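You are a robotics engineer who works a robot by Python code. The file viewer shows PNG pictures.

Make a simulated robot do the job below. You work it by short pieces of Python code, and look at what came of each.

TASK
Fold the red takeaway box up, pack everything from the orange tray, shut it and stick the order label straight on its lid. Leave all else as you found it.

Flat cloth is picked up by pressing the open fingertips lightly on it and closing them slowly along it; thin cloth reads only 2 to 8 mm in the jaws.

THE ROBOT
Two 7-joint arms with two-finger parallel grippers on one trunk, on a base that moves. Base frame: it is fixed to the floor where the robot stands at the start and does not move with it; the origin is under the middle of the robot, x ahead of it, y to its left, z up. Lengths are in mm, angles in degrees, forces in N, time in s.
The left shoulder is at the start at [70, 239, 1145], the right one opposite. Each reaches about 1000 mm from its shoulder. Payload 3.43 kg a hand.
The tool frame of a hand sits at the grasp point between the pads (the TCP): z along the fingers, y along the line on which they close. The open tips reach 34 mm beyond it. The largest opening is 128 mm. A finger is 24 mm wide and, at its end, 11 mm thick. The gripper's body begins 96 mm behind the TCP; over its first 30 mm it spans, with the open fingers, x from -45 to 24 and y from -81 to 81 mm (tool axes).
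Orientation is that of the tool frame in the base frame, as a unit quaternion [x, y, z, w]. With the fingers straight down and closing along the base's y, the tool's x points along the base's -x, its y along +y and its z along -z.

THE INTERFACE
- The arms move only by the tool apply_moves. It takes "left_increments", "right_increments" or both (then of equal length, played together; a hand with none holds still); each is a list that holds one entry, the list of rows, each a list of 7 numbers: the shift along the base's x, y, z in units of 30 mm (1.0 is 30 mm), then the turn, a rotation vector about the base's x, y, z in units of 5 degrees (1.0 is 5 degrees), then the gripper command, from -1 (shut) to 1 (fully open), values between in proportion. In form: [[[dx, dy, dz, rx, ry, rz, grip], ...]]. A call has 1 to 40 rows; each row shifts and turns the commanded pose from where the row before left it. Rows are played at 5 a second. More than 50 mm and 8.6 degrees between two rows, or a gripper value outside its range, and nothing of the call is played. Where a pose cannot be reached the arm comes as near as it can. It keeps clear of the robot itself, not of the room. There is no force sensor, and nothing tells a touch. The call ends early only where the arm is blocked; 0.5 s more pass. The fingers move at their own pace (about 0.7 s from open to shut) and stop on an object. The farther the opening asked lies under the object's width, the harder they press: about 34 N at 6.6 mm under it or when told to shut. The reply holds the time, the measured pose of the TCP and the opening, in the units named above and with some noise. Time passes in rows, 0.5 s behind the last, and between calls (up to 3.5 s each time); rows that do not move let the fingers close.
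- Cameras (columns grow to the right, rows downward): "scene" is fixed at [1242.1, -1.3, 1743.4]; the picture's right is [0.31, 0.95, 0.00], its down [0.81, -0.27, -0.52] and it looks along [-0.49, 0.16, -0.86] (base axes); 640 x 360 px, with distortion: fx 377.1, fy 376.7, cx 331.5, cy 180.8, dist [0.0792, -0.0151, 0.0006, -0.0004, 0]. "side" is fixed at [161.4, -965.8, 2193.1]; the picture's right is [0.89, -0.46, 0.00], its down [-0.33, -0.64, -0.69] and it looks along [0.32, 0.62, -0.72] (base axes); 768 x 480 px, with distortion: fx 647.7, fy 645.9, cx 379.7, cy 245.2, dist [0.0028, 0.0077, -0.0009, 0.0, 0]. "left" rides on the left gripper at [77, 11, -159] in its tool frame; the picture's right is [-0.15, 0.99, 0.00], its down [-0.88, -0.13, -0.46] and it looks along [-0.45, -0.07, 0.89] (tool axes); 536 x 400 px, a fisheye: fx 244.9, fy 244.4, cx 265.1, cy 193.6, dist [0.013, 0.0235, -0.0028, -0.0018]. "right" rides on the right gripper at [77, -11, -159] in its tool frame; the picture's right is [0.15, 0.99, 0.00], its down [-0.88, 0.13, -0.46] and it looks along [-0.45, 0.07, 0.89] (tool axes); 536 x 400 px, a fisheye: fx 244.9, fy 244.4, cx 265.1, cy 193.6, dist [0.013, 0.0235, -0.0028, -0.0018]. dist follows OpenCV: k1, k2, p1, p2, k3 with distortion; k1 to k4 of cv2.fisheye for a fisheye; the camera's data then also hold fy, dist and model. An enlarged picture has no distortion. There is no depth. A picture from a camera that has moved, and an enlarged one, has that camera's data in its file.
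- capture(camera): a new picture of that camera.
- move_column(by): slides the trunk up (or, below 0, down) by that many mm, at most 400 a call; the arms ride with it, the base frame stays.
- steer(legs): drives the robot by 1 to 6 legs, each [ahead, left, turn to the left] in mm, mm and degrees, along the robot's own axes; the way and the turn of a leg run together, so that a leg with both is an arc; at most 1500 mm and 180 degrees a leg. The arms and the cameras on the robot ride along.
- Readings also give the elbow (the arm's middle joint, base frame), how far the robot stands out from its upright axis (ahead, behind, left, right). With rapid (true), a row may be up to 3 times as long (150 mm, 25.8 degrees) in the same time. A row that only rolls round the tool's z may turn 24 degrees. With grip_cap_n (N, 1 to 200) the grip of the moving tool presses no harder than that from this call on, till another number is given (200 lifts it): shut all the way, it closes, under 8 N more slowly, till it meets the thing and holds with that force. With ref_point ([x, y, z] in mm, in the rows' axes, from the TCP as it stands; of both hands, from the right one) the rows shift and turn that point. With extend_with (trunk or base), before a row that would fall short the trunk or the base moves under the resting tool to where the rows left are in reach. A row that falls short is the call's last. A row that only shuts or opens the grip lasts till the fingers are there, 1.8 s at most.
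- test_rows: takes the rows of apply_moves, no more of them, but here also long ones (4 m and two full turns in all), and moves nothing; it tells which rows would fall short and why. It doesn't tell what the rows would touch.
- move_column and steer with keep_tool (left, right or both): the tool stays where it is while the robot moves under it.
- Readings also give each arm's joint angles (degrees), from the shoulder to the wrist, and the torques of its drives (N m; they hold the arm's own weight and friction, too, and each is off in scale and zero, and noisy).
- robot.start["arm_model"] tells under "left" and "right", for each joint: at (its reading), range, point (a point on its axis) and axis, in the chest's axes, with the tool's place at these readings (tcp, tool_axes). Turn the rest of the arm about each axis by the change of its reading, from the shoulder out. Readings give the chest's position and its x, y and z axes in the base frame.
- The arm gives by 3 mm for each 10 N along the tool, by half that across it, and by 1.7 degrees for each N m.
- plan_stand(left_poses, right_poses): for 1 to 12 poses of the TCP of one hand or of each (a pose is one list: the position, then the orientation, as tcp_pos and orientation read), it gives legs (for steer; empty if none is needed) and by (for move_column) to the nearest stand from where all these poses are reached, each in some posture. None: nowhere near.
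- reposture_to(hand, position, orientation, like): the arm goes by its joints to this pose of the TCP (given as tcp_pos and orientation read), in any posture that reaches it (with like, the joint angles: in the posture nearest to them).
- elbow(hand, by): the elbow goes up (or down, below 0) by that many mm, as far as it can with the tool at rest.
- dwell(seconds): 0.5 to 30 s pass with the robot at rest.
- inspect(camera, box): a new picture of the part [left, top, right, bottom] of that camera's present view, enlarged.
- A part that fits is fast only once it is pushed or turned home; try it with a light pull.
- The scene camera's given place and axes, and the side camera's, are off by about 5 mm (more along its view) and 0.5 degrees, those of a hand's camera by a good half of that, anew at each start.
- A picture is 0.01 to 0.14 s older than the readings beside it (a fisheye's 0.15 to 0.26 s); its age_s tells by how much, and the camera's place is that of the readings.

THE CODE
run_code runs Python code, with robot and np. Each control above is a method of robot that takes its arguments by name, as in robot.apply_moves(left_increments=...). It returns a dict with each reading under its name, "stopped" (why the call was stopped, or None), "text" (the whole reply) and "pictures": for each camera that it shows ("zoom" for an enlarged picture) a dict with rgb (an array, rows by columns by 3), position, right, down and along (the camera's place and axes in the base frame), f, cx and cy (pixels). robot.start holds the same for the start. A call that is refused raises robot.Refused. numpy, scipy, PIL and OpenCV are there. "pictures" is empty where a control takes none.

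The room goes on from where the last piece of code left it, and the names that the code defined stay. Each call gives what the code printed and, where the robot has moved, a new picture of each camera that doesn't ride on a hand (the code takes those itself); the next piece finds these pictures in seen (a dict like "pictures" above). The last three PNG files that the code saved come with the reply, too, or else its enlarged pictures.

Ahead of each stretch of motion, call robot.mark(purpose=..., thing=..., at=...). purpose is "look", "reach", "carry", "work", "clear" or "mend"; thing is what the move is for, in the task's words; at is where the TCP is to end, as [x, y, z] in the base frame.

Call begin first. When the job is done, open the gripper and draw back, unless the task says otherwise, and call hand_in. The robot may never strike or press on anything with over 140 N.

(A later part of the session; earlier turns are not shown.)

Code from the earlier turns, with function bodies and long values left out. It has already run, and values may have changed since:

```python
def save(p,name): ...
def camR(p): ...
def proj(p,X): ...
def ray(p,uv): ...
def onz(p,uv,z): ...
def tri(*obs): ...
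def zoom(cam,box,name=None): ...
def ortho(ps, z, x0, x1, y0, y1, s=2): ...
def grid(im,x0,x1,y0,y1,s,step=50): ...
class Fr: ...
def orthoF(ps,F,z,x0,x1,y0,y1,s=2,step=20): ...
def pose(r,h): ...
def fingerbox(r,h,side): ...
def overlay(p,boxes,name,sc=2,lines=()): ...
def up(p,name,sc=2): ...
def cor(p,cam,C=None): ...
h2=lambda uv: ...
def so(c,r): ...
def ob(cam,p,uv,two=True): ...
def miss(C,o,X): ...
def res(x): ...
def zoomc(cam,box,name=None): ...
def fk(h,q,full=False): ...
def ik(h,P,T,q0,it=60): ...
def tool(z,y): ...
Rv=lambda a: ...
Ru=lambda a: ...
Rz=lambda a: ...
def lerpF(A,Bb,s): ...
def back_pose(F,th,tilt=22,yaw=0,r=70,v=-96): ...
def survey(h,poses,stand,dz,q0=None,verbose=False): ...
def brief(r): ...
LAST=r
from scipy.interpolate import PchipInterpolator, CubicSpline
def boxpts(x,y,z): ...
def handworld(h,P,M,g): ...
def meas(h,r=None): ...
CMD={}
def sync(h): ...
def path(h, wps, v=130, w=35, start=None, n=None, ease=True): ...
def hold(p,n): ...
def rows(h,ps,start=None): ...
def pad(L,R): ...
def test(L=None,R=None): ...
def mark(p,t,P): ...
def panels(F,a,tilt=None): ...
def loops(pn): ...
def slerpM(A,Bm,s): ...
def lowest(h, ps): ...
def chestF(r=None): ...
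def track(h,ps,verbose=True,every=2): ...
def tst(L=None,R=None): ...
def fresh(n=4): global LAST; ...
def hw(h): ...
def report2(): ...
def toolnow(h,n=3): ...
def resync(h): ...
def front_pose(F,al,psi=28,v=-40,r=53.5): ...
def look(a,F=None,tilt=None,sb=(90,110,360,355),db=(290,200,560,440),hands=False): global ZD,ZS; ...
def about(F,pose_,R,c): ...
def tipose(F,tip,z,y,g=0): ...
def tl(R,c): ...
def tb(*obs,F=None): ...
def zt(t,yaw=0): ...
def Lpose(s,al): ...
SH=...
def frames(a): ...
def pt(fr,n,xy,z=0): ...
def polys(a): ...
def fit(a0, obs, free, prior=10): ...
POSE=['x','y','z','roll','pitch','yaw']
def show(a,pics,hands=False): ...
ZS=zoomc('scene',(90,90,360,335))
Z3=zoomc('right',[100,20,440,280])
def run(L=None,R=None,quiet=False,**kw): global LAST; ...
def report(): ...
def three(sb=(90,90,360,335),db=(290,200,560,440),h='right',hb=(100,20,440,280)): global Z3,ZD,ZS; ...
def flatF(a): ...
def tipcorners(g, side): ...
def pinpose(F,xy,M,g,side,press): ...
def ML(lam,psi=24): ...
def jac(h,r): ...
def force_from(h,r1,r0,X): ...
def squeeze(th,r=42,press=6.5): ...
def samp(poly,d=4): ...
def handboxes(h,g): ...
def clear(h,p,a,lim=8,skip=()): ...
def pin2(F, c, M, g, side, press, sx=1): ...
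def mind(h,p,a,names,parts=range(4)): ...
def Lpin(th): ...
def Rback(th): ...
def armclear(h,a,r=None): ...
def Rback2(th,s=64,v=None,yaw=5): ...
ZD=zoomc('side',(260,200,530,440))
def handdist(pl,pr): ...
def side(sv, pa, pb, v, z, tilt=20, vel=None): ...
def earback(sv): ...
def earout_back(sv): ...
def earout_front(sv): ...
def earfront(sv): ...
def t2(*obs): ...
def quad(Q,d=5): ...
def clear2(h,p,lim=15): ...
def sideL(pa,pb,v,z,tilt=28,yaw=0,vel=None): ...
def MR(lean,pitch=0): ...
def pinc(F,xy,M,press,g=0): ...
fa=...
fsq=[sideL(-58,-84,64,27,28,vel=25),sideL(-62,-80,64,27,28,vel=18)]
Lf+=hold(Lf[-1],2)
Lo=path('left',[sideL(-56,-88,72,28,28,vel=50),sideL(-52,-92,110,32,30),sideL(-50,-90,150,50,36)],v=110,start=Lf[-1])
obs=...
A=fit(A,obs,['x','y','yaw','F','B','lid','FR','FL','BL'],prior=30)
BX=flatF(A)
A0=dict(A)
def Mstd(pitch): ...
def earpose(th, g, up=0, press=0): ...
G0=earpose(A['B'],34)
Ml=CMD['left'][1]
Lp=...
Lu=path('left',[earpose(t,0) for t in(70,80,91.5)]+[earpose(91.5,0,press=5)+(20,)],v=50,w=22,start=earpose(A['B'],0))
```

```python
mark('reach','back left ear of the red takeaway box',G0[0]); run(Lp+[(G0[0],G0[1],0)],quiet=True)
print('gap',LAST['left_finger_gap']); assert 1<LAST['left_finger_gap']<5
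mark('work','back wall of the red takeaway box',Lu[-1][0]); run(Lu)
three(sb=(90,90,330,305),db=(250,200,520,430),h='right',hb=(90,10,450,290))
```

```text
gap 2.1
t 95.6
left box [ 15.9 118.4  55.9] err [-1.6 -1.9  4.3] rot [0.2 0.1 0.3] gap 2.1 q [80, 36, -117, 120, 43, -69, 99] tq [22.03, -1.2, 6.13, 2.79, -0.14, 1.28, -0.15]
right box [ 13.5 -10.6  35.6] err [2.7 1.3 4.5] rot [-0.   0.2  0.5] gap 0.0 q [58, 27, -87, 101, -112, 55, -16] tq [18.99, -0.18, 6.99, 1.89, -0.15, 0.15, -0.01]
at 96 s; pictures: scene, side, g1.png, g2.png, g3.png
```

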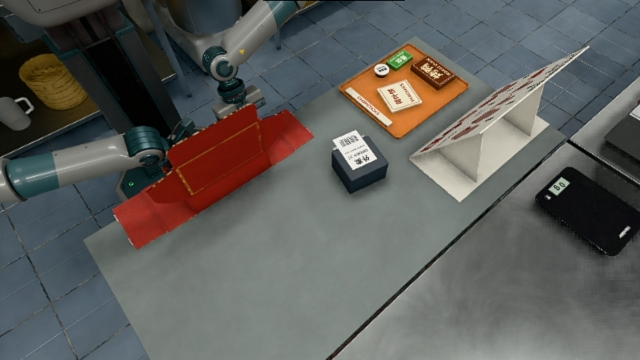

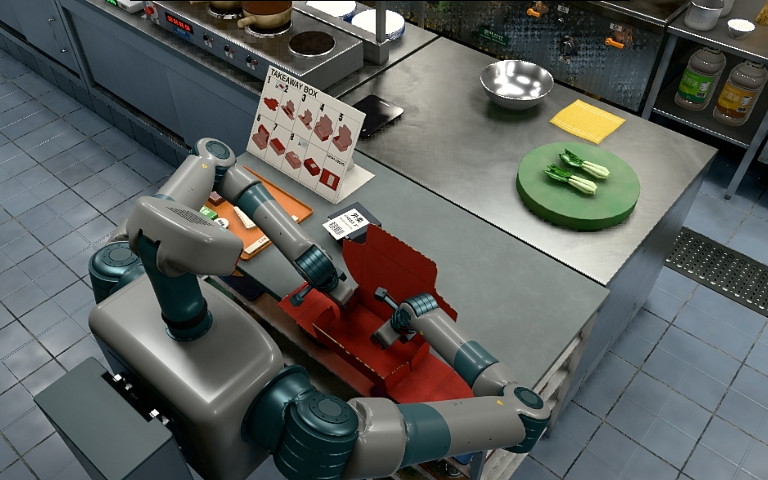

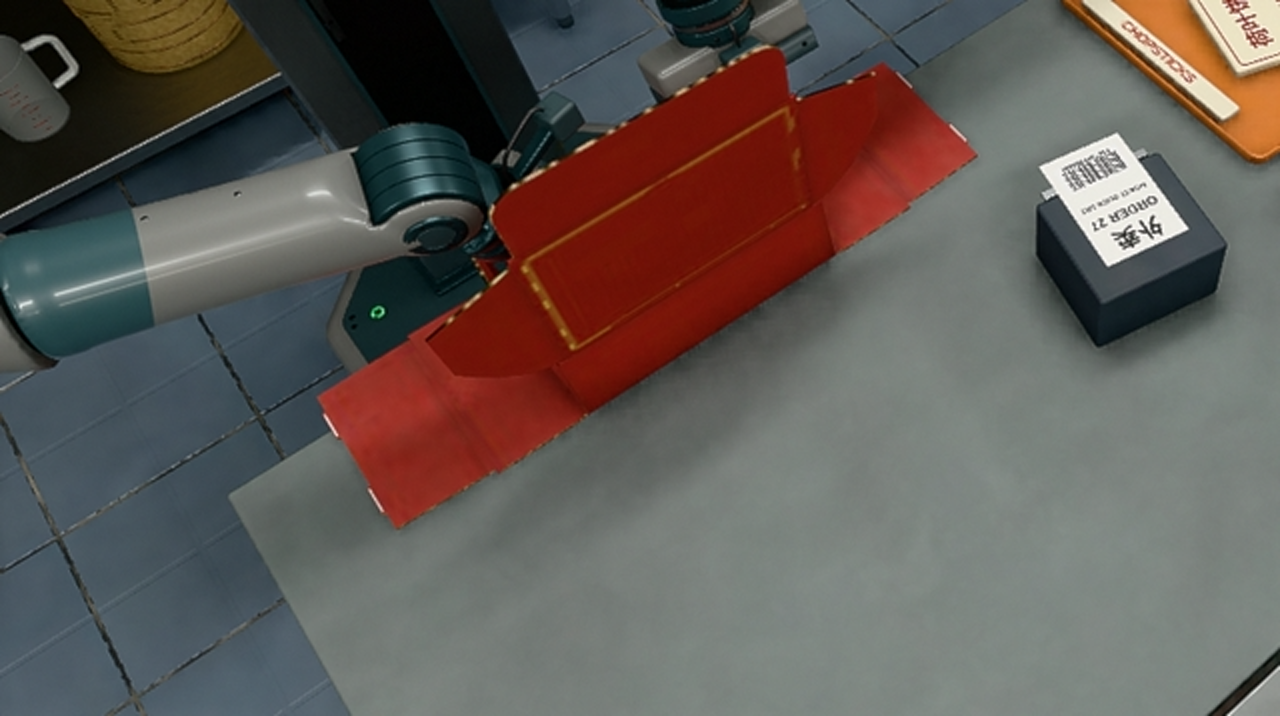

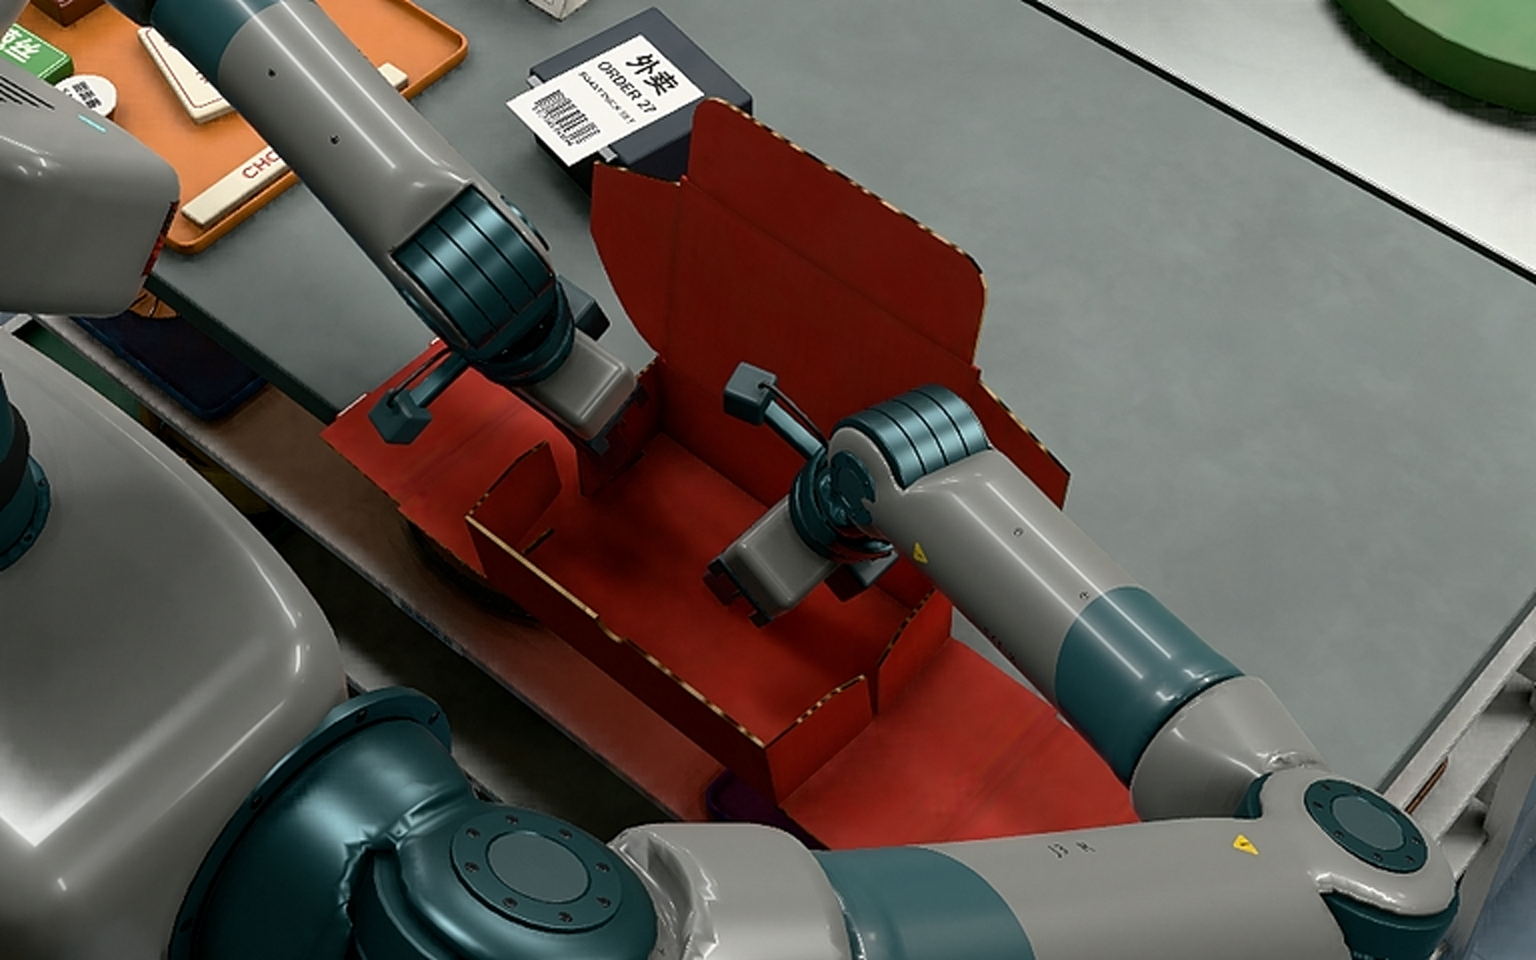

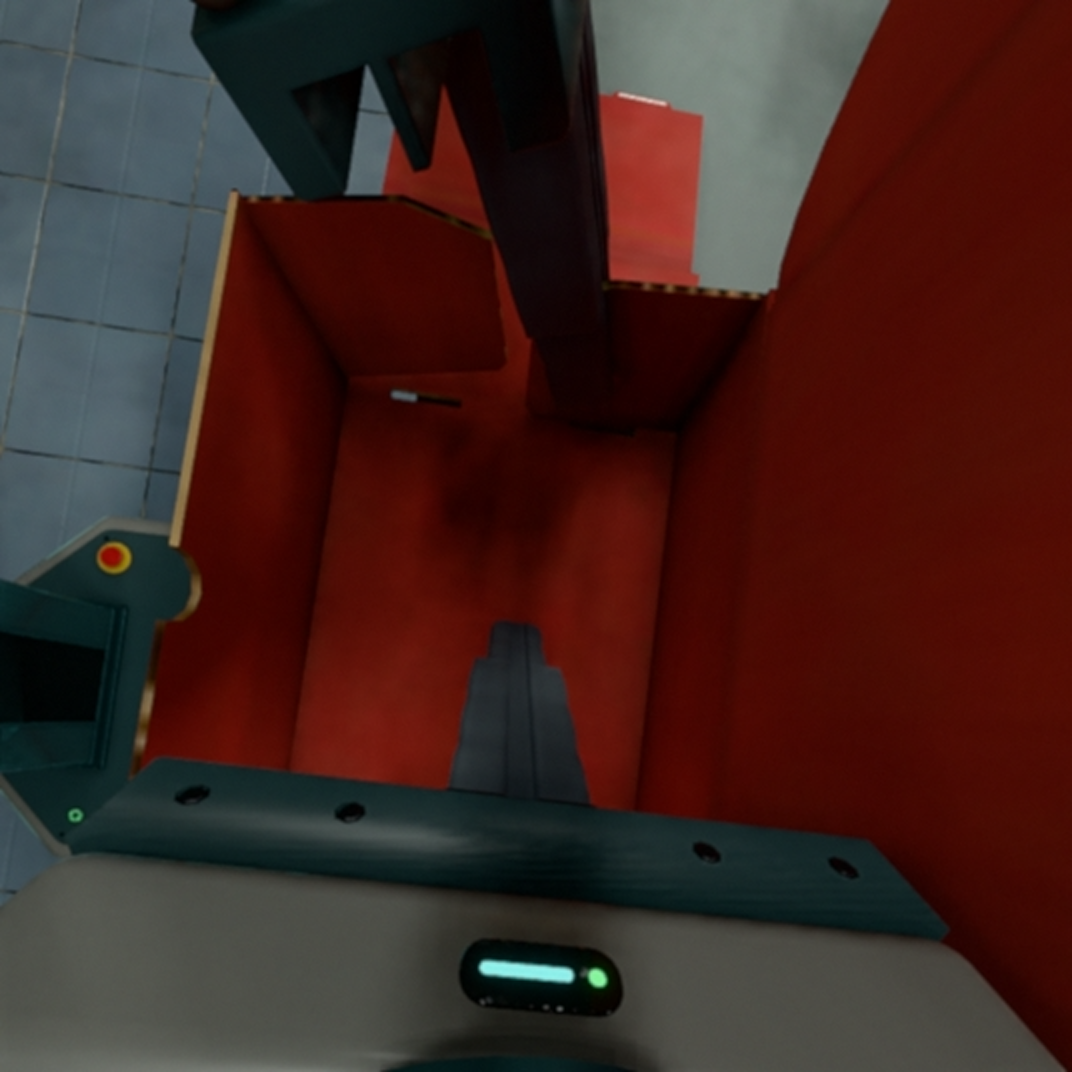

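```python
import inspect as _i
print(A); print(SH)
print(CMD)
three((90,90,330,305),(250,200,520,430),'left',(90,10,450,290))
```

```text
{'x': np.float64(503.93503809755936), 'y': np.float64(-314.62212010199295), 'F': np.float64(81.13755952562877), 'B': np.float64(59.994759414325735), 'z': 0, 'roll': 0, 'pitch': 0, 'yaw': np.float64(-1.2716640390550207), 'lid': np.float64(-9.000226118051412), 'oL': np.float64(0.676458312088835), 'oR': np.float64(0.2603902493629172), 'BR': np.float64(86.33312527881684), 'lidR': np.float64(1.0118514272396686), 'FL': np.float64(83.44669947168974), 'FR': np.float64(84.7825710666591), 'BL': np.float64(84.7457875028782), 'lidL': np.float64(2.6968848425589185)}
{'bot': [(-78.7, -123.2), (78.7, -123.2), (78.7, 123.2), (-78.7, 123.2)], 'wall': [(0, -120.3), (78.2, -120.3), (78.2, 120.3), (0, 120.3)], 'ear': [(3.5, 0), (76, 0), (73, 48.5), (60, 74.6), (7.5, 74.6), (3.5, 71)], 'lid': [(0, -111.2), (154.8, -111.2), (154.8, 111.2), (0, 111.2)], 'flap': [(3, 0), (148.3, 0), (123.5, 69.2), (68.5, 69.2), (44, 55.5), (23, 38), (9, 20)], 'tuck': [(0, -106.3), (52, -106.3), (66, -99.5), (71.6, -86), (71.6, 86), (66, 99.5), (52, 106.3), (0, 106.3)], 'o': [(-80.3, 0), (80.3, 0), (80.3, 78), (-80.3, 78)], 's': [(-76.3, 0), (76.3, 0), (76.3, 6.6), (-76.3, 6.6)], 'i': [(-76.3, 0), (76.3, 0), (73, 76.2), (-73, 76.2)]}
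{'left': (array([558.8,  16.6, 874. ]), array([[-0.9, -0.4,  0.3],
       [-0.3,  0.9,  0.1],
       [-0.4, -0. , -0.9]]), np.float64(0.0)), 'right': (array([ 599.5, -109.4,  853.5]), array([[-0.3,  0.9, -0.2],
       [ 0.8,  0.3,  0.5],
       [ 0.5, -0. , -0.9]]), np.float64(0.0))}
at 96 s; pictures: g1.png, g2.png, g3.png
```

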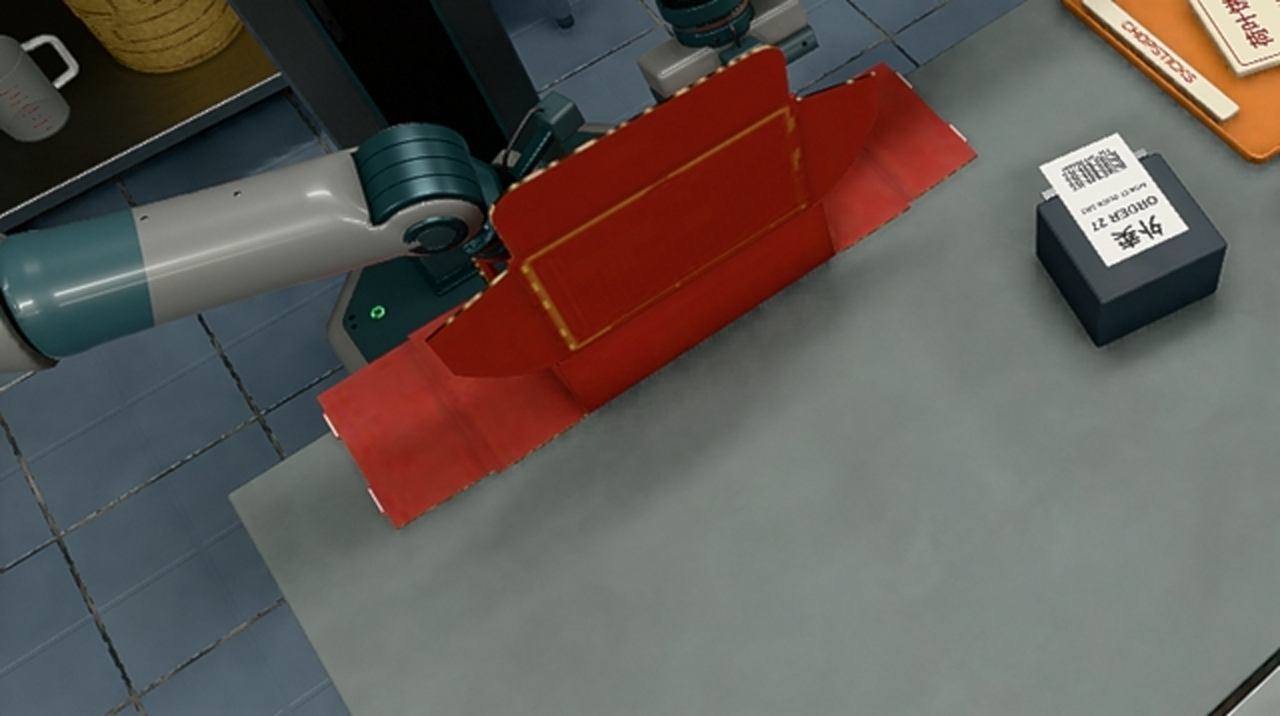

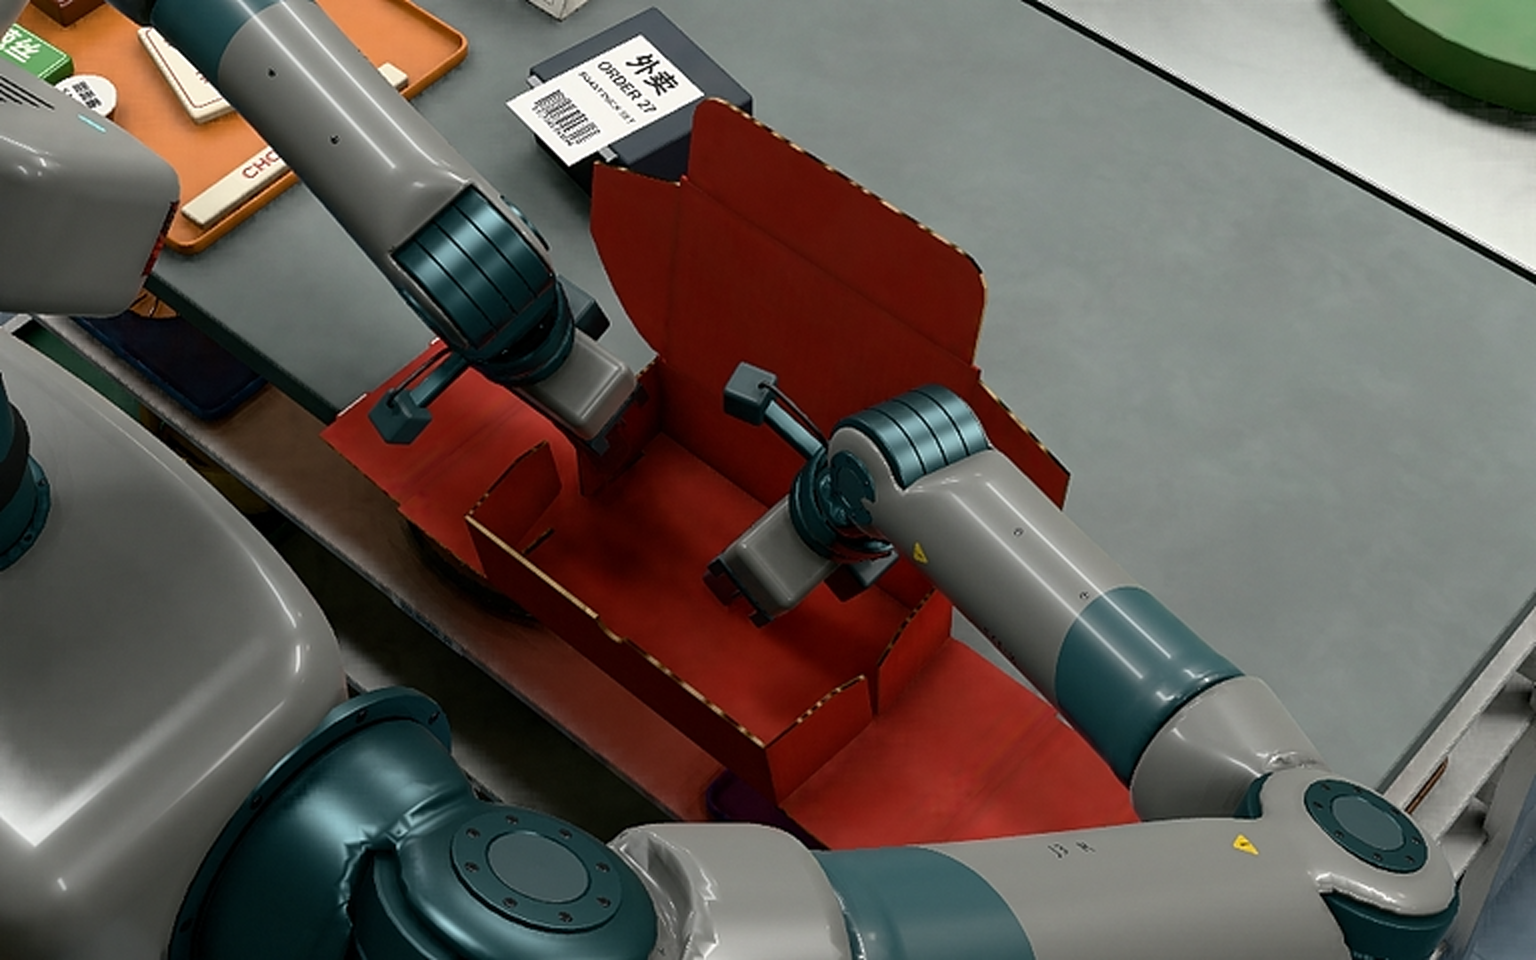

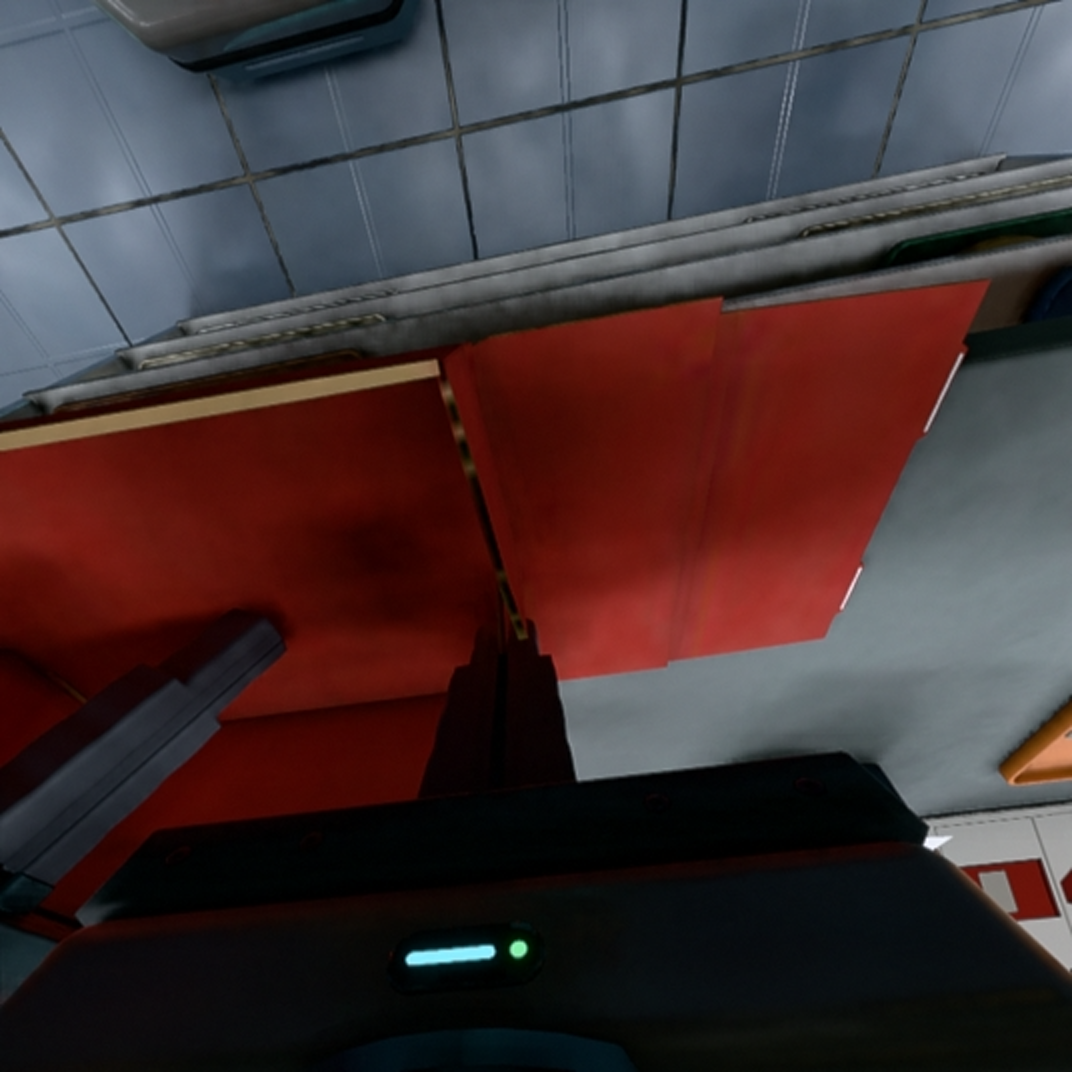

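```python
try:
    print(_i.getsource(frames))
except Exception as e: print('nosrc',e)
print(POSE)
fr=frames(A)
print({k:type(v) for k,v in fr.items()})
a=dict(A,B=91,BL=90,oR=90,sR=90,iR=90)
fr=frames(a)
for nm,xy in [('oR',(0,0)),('oR',(0,78)),('oR',(80,78)),('sR',(0,0)),('sR',(0,6.6)),('iR',(0,0)),('iR',(0,76.2)),('iR',(70,76.2)),('FR',(0,0)),('FR',(76,0)),('FR',(60,74.6)),('FR',(7.5,74.6)),('BR',(76,0)),('BR',(60,74.6)),('BR',(7.5,74.6)),('lid',(0,0)),('lid',(154,0)),('lidR',(3,0)),('lidR',(68.5,69.2)),('lidR',(23,38)),('lidR',(123.5,69.2)),('tuck',(71,0))]:
    print(nm,xy,BX.l(pt(fr,nm,xy,0)))
print(BX.l(CMD['left'][0]),BX.l(CMD['right'][0]))
print(Mstd(20)); print(BX.R)
print(handboxes('right',20))
print(LAST.keys())
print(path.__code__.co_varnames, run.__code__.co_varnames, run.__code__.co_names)
print(tipose(BX,[0,0,0],[0,0,-1],[0,1,0],0), BX.l(tipose(BX,[0,0,0],[0,0,-1],[0,1,0],0)[0]))
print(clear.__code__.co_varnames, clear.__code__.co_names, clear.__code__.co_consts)
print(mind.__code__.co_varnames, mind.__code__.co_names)
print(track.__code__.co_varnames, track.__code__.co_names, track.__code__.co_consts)
```

```text
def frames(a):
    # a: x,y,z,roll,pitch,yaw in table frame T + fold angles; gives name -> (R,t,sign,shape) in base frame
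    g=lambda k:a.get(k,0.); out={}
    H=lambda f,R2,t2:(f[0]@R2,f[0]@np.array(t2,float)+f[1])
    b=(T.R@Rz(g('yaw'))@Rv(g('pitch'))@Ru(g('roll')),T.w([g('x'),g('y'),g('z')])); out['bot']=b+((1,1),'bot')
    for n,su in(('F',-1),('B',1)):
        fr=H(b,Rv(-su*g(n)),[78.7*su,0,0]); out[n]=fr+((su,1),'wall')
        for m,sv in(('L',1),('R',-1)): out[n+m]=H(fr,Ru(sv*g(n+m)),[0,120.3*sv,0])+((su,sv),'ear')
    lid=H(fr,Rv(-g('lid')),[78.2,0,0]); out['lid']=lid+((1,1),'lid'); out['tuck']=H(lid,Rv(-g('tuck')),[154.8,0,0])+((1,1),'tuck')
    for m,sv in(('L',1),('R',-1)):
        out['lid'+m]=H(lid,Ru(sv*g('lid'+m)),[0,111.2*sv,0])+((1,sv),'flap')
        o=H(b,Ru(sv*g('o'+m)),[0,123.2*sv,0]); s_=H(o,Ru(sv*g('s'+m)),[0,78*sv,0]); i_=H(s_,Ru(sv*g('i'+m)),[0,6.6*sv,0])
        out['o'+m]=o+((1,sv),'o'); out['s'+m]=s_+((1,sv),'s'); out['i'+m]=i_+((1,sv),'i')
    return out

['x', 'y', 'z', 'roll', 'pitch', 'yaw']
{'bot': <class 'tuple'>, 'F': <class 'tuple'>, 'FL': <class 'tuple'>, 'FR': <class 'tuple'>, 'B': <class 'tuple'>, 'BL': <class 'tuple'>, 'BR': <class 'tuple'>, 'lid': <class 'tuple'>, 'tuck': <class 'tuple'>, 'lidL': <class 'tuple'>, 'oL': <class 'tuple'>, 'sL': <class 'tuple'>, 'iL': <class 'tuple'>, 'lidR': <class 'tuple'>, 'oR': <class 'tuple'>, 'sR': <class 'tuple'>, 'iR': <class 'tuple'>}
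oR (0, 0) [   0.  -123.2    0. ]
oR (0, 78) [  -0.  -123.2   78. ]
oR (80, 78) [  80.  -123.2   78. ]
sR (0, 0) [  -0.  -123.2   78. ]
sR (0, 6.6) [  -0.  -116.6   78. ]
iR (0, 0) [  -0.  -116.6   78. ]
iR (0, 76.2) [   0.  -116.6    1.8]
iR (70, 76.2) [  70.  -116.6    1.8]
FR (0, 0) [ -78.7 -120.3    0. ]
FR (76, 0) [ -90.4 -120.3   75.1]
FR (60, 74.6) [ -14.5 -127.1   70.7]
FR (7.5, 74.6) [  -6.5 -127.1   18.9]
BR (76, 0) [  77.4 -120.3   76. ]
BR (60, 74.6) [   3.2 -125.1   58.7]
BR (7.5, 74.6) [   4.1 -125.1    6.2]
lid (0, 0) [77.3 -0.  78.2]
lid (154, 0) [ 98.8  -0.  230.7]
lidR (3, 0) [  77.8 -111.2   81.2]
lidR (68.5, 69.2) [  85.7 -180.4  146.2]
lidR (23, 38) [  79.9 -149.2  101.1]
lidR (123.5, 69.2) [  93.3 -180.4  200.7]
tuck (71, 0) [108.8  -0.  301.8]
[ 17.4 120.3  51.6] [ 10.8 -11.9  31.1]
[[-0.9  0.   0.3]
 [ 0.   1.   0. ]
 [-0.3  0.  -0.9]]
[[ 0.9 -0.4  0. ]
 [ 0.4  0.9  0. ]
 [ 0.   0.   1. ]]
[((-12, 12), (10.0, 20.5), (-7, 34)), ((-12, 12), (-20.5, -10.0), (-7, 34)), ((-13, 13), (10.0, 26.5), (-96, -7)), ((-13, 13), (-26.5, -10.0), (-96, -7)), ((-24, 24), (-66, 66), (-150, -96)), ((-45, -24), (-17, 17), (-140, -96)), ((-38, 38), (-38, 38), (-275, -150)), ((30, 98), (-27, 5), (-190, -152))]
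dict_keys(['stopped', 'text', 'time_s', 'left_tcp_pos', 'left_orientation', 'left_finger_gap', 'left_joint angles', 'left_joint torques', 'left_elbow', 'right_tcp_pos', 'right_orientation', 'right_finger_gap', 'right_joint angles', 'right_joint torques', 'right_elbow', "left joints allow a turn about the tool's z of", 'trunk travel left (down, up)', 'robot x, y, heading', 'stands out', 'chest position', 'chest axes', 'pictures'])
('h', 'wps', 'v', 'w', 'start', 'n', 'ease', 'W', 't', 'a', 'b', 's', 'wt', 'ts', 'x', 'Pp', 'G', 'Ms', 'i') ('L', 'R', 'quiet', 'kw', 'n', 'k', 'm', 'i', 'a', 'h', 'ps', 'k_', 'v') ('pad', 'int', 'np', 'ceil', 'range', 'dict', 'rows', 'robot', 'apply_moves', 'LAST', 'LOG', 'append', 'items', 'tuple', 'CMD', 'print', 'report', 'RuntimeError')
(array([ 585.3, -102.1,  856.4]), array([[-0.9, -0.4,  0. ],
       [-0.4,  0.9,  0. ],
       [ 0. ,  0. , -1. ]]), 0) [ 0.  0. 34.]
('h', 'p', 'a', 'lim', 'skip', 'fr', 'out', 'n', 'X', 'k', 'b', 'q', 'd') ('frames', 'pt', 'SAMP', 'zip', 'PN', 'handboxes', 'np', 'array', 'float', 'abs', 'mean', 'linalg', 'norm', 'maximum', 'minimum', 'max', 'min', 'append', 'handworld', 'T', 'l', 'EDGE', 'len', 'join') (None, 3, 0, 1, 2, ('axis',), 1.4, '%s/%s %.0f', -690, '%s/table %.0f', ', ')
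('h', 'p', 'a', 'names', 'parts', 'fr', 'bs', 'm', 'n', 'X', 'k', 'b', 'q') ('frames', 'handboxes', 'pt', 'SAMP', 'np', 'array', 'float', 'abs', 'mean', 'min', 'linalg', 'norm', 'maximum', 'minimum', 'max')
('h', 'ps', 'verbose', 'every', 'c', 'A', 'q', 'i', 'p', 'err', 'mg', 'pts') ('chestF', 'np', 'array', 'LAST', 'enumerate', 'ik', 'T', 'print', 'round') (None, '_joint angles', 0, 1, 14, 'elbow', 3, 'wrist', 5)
at 96 s; pictures: none, as the robot has not moved
```

```python
A=dict(A,B=90.5,BL=90)
ZS=zoomc('scene',(130,90,300,270)); ZD=zoomc('side',(290,210,470,410)); Z3=zoomc('right',(60,0,476,310))
show(A,[ZS,ZD,Z3])
```

```text
at 96 s; pictures: g1.png, g2.png, g3.png
```

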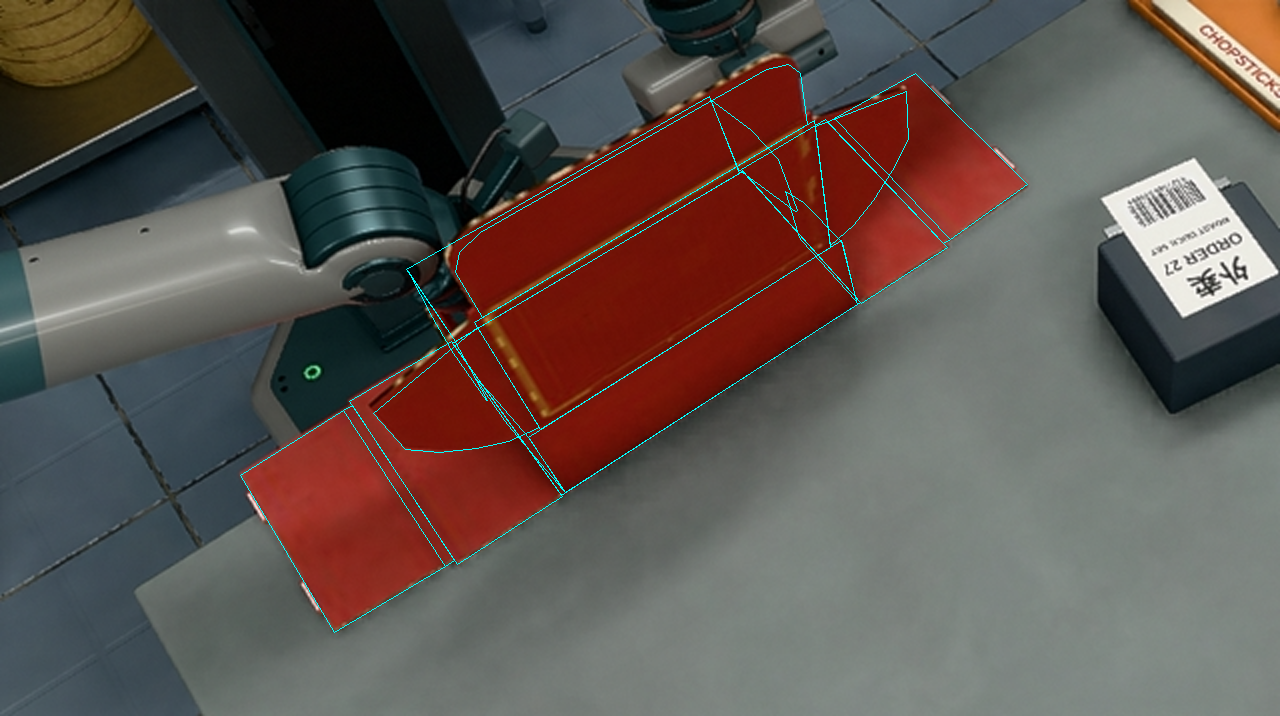

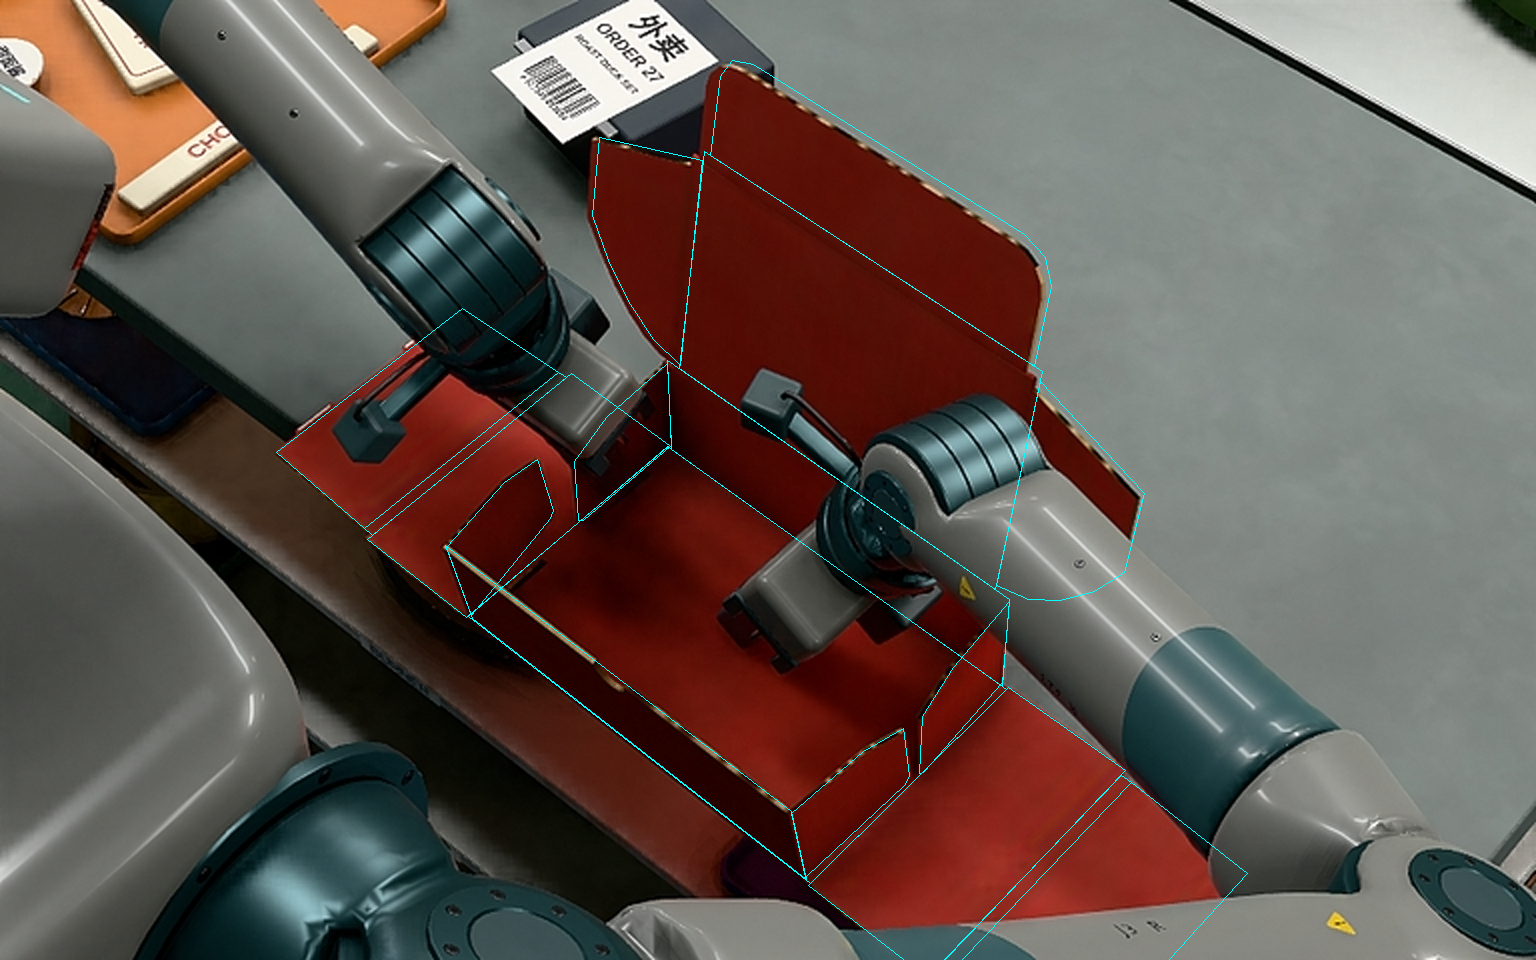

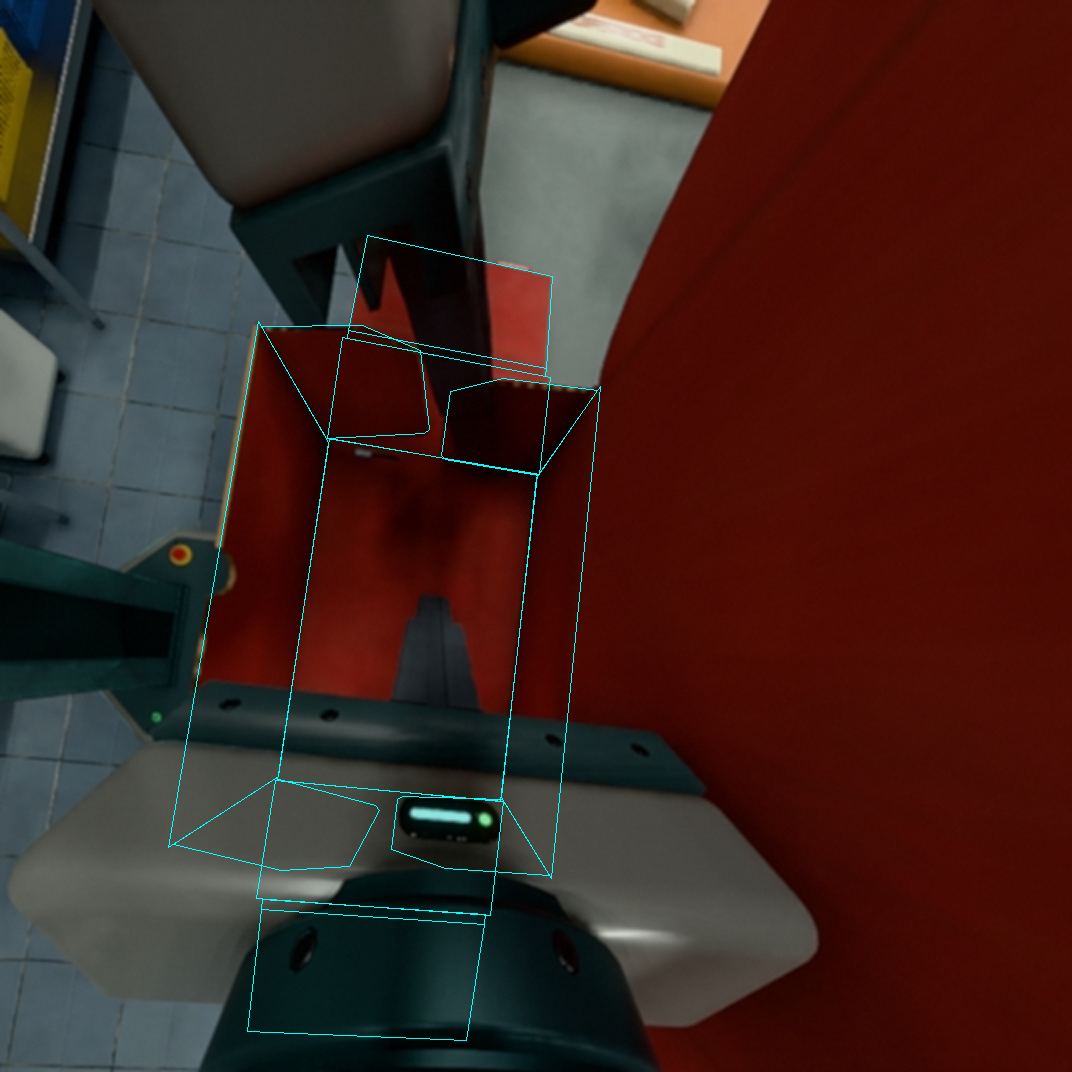

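```python
from scipy.optimize import minimize
A=dict(A,lid=-7.5)
def forkM(sv,beta,psi):
    b,p=np.radians([beta,psi]); w=np.array([0,-sv,0.]); up_=np.array([0,0,1.])
    f=np.cos(b)*w-np.sin(b)*up_; n=np.sin(b)*w+np.cos(b)*up_
    return tool(np.cos(p)*np.array([1,0,0.])+np.sin(p)*f,-sv*n)
def fork(F,sv,u,w,z,beta,psi,g):
    # (u,w,z): leading pad corner of the inner finger; w is inward from the side hinge
    M=forkM(sv,beta,psi); c=np.array([11.,-sv*g/2,33.]); X=np.array([u,sv*(123.2-w),z])
    return (F.w(X-M@c),F.R@M,g)
def fpts(F,sv,p):
    g=p[2]; out=[]
    for s_ in(-sv,sv):   # inner finger, outer finger
        zz=np.r_[33.5,np.arange(30,-96,-3.)]; P=[]
        for z in zz:
            t=9 if z>32 else 10.5 if z>-7 else 16.5
            for x in(-11.5,11.5):
                for y in(g/2,g/2+t): P.append([x,s_*y,z])
        X=F.l(p[0]+np.array(P)@p[1].T); out.append(np.c_[X[:,0],123.2-sv*X[:,1],X[:,2]])
    return out
def chain(q):
    a=np.cumsum(q); e=np.c_[-np.cos(a),np.sin(a)]; m=np.c_[-np.sin(a),-np.cos(a)]; Ls=np.array([78,6.6,76.2])
    o=np.r_[[[0,0]],np.cumsum(e*Ls[:,None],0)]; return o,e,m,Ls
def sim2(F,sv,ps,mu=0.7,k=135.,sub=4,kt=1.,verbose=True):
    q=np.zeros(3); kk=np.array([k,k*kt,k*kt]); prevX=None; cont=[]; res=[]
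    for j in range(1,len(ps)):
        for s_ in range(1,sub+1):
            t=s_/sub; p=(ps[j-1][0]*(1-t)+ps[j][0]*t,slerpM(ps[j-1][1],ps[j][1],t),ps[j-1][2]*(1-t)+ps[j][2]*t)
            I,O=fpts(F,sv,p); X=np.r_[I,O]; ok=X[:,0]>-77; X2=X[:,1:]; nI=len(I)
            o0,e0,m0,Ls=chain(q)
            def pen(q):
                o,e,m,Ls=chain(q); out=[]
                for i in range(3):
                    s=(X2-o[i])@e[i]; d=1.4-(X2-o[i])@m[i]; v=ok&(s>-1)&(s<Ls[i]+1)&(d>0)&(d<(14 if q.sum()<4.2 else 5))
                    for sl in(slice(0,nI),slice(nI,None)):
                        dd=np.where(v,d,0)[sl]; kx=dd.argmax(); out.append((dd[kx],i,kx+(sl.start or 0),s[kx+(sl.start or 0)]))
                return out,o,e,m
            def En(q):
                c,o,e,m=pen(q); E=0.5*(kk*q*q).sum()+sum(0.5*8*x[0]**2 for x in c)+0.5*4e4*max(q[0]-np.pi/2,0)**2
                for N,i,kx,s0 in cont: E+=mu*N*np.sqrt(((X2[kx]-o[i])@e[i]-s0)**2+0.01)
                return E
            q=minimize(En,q,method='Nelder-Mead',options=dict(xatol=1e-4,fatol=1e-4,initial_simplex=q+np.r_[[[0,0,0]],np.eye(3)*0.02])).x
            c,o,e,m=pen(q); cont=[(min(8*d,12),i,kx,s) for d,i,kx,s in c if d>0]
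        res.append((q.copy(),o))
        if verbose: print(j,np.round(np.degrees(q)),'end',np.round(o[3]),[('I' if kx<nI else 'O')+'osi'[i]+' %.0f@%.0f'%(N,s) for N,i,kx,s in cont],'lowO %.0f'%O[O[:,0]>-47][:,2].min() if (O[:,0]>-47).any() else '')
    return res
def keys(F,sv,K,n):
    K=np.array(K,float); t=np.r_[0,np.cumsum(np.maximum(np.linalg.norm(np.diff(K[:,:3],axis=0),axis=1),np.abs(np.diff(K[:,3]))*1.5))]
    return [fork(F,sv,*x) for x in PchipInterpolator(t,K)(np.linspace(0,t[-1],n))]
#    u    w    z  beta psi  g
K=[(-63,-104,-16,15,30,0),(-63,-103,15,15,30,6),(-62,-92,45,14,33,20),(-35,-72,72,13,38,34),(-8,-48,93,12,43,46),(-5,-15,110,14,48,56),(-5,20,116,22,52,62),(-5,45,103,45,55,66),(-5,56,78,70,56,64),(-5,49,50,88,56,53),(-5,30,30,90,56,33),(-5,9,20,90,56,10.5)]
ps=keys(BX,-1,K,34)
for mu in(0.1,0.9):
    print('mu',mu); r=sim2(BX,-1,ps,mu=mu,sub=6)
```

```text
mu 0.1
1 [5. 2. 2.] end [-159.   20.] ['Ii 0@49'] 
2 [9. 3. 3.] end [-157.   33.] ['Ii 0@50'] 
3 [15.  4.  3.] end [-153.   50.] ['Ii 0@20'] 
4 [20.  5.  4.] end [-145.   68.] ['Ii 0@21'] 
5 [26.  7.  5.] end [-135.   85.] ['Ii 1@21'] 
6 [31.  8.  6.] end [-126.   98.] ['Ii 1@22'] 
7 [35.  9.  7.] end [-116.  109.] ['Ii 1@21'] lowO 26
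8 [39. 11.  8.] end [-105.  119.] ['Ii 1@21'] lowO 26
9 [43. 12.  9.] end [-94. 127.] ['Ii 1@22'] lowO 28
10 [47. 14. 11.] end [-82. 134.] ['Ii 1@24'] lowO 31
11 [50. 15. 12.] end [-70. 140.] ['Ii 1@25'] lowO 33
12 [53. 17. 14.] end [-57. 144.] ['Ii 1@28'] lowO 35
13 [56. 20. 16.] end [-44. 147.] ['Ii 1@30'] lowO 37
14 [58. 23. 19.] end [-29. 148.] ['Ii 1@34'] lowO 40
15 [64. 22. 18.] end [-16. 151.] ['Ii 2@28'] lowO 43
16 [65. 28. 23.] end [  1. 146.] ['Ii 2@34'] lowO 45
17 [69. 28. 24.] end [ 14. 144.] ['Oo 1@60', 'Ii 2@37'] lowO 47
18 [78. 24. 21.] end [ 27. 147.] ['Oo 1@59', 'Ii 1@36'] lowO 48
19 [86. 21. 18.] end [ 38. 148.] ['Oo 1@58', 'Ii 1@37'] lowO 49
20 [90. 20. 17.] end [ 49. 145.] ['Oo 4@58', 'Ii 1@38'] lowO 50
21 [91. 26. 23.] end [ 62. 134.] ['Oo 10@57', 'Ii 1@41'] lowO 49
22 [90. 32. 28.] end [ 71. 121.] ['Oo 6@56', 'Ii 2@44'] lowO 49
23 [90. 37. 33.] end [ 75. 109.] ['Oo 1@56', 'Ii 2@47'] lowO 50
24 [89. 42. 38.] end [78. 97.] ['Oo 1@56', 'Ii 2@50'] lowO 51
25 [88. 47. 43.] end [79. 85.] ['Oo 1@56', 'Ii 2@53'] lowO 52
26 [87. 52. 48.] end [77. 73.] ['Oo 2@56', 'Ii 2@55'] lowO 52
27 [86. 58. 54.] end [72. 59.] ['Oo 2@55', 'Ii 2@57'] lowO 53
28 [86. 64. 59.] end [67. 44.] ['Ii 2@57'] lowO 50
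29 [89. 71. 62.] end [62. 30.] ['Ii 4@55'] lowO 43
30 [91. 72. 73.] end [50. 17.] ['Ii 4@54'] lowO 36
31 [89. 79. 77.] end [37. 10.] ['Oo 3@77', 'Os 1@-1', 'Ii 3@56'] lowO 29
32 [89. 85. 82.] end [23.  5.] ['Oo 2@79', 'Ii 3@57'] lowO 23
33 [90. 90. 89.] end [9. 2.] ['Oo 3@77', 'Ii 4@59'] lowO 19
mu 0.9
1 [5. 2. 2.] end [-159.   20.] ['Ii 0@49'] 
2 [9. 3. 3.] end [-157.   33.] ['Ii 0@50'] 
3 [15.  4.  3.] end [-153.   50.] ['Ii 0@20'] 
4 [21.  5.  4.] end [-145.   68.] ['Ii 0@21'] 
5 [26.  7.  5.] end [-136.   85.] ['Ii 1@21'] 
6 [31.  8.  6.] end [-126.   98.] ['Ii 1@22'] 
7 [35.  9.  7.] end [-117.  109.] ['Ii 1@21'] lowO 26
8 [40. 10.  7.] end [-107.  118.] ['Ii 1@21'] lowO 26
9 [44. 11.  8.] end [-96. 127.] ['Ii 1@22'] lowO 28
10 [48. 12.  9.] end [-84. 134.] ['Ii 1@23'] lowO 31
11 [51. 13. 10.] end [-73. 140.] ['Ii 1@25'] lowO 33
12 [55. 14. 11.] end [-61. 145.] ['Ii 1@27'] lowO 35
13 [58. 16. 13.] end [-48. 149.] ['Ii 1@29'] lowO 37
14 [62. 17. 14.] end [-34. 151.] ['Ii 1@32'] lowO 40
15 [65. 20. 16.] end [-18. 152.] ['Ii 1@35'] lowO 43
16 [71. 19. 15.] end [ -5. 154.] ['Ii 1@29'] lowO 45
17 [75. 21. 17.] end [ 11. 152.] ['Ii 1@32'] lowO 47
18 [79. 24. 19.] end [ 26. 148.] ['Ii 1@36'] lowO 48
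19 [86. 21. 17.] end [ 38. 148.] ['Oo 1@58', 'Ii 1@37'] lowO 49
20 [90. 20. 17.] end [ 49. 145.] ['Oo 3@58', 'Ii 1@38'] lowO 50
21 [91. 26. 22.] end [ 62. 134.] ['Oo 10@57', 'Ii 1@41'] lowO 49
22 [90. 33. 28.] end [ 71. 121.] ['Oo 5@56', 'Ii 1@44'] lowO 49
23 [90. 38. 32.] end [ 76. 109.] ['Ii 2@46'] lowO 50
24 [90. 43. 36.] end [79. 98.] ['Ii 2@48'] lowO 51
25 [90. 47. 40.] end [81. 85.] ['Ii 2@50'] lowO 52
26 [90. 52. 45.] end [81. 72.] ['Ii 2@51'] lowO 52
27 [89. 59. 51.] end [77. 57.] ['Ii 2@52'] lowO 53
28 [86. 65. 58.] end [67. 44.] ['Oo 0@79', 'Os 1@-1', 'Ii 2@57'] lowO 50
29 [89. 71. 61.] end [62. 30.] ['Ii 4@55'] lowO 43
30 [91. 71. 73.] end [50. 17.] ['Ii 4@54'] lowO 36
31 [89. 82. 74.] end [37. 10.] ['Oo 2@77', 'Ii 3@56'] lowO 29
32 [89. 88. 79.] end [23.  4.] ['Oo 3@79', 'Ii 3@57'] lowO 23
33 [90. 93. 86.] end [9. 2.] ['Oo 2@77', 'Ii 3@58'] lowO 19
at 96 s; pictures: none, as the robot has not moved
```

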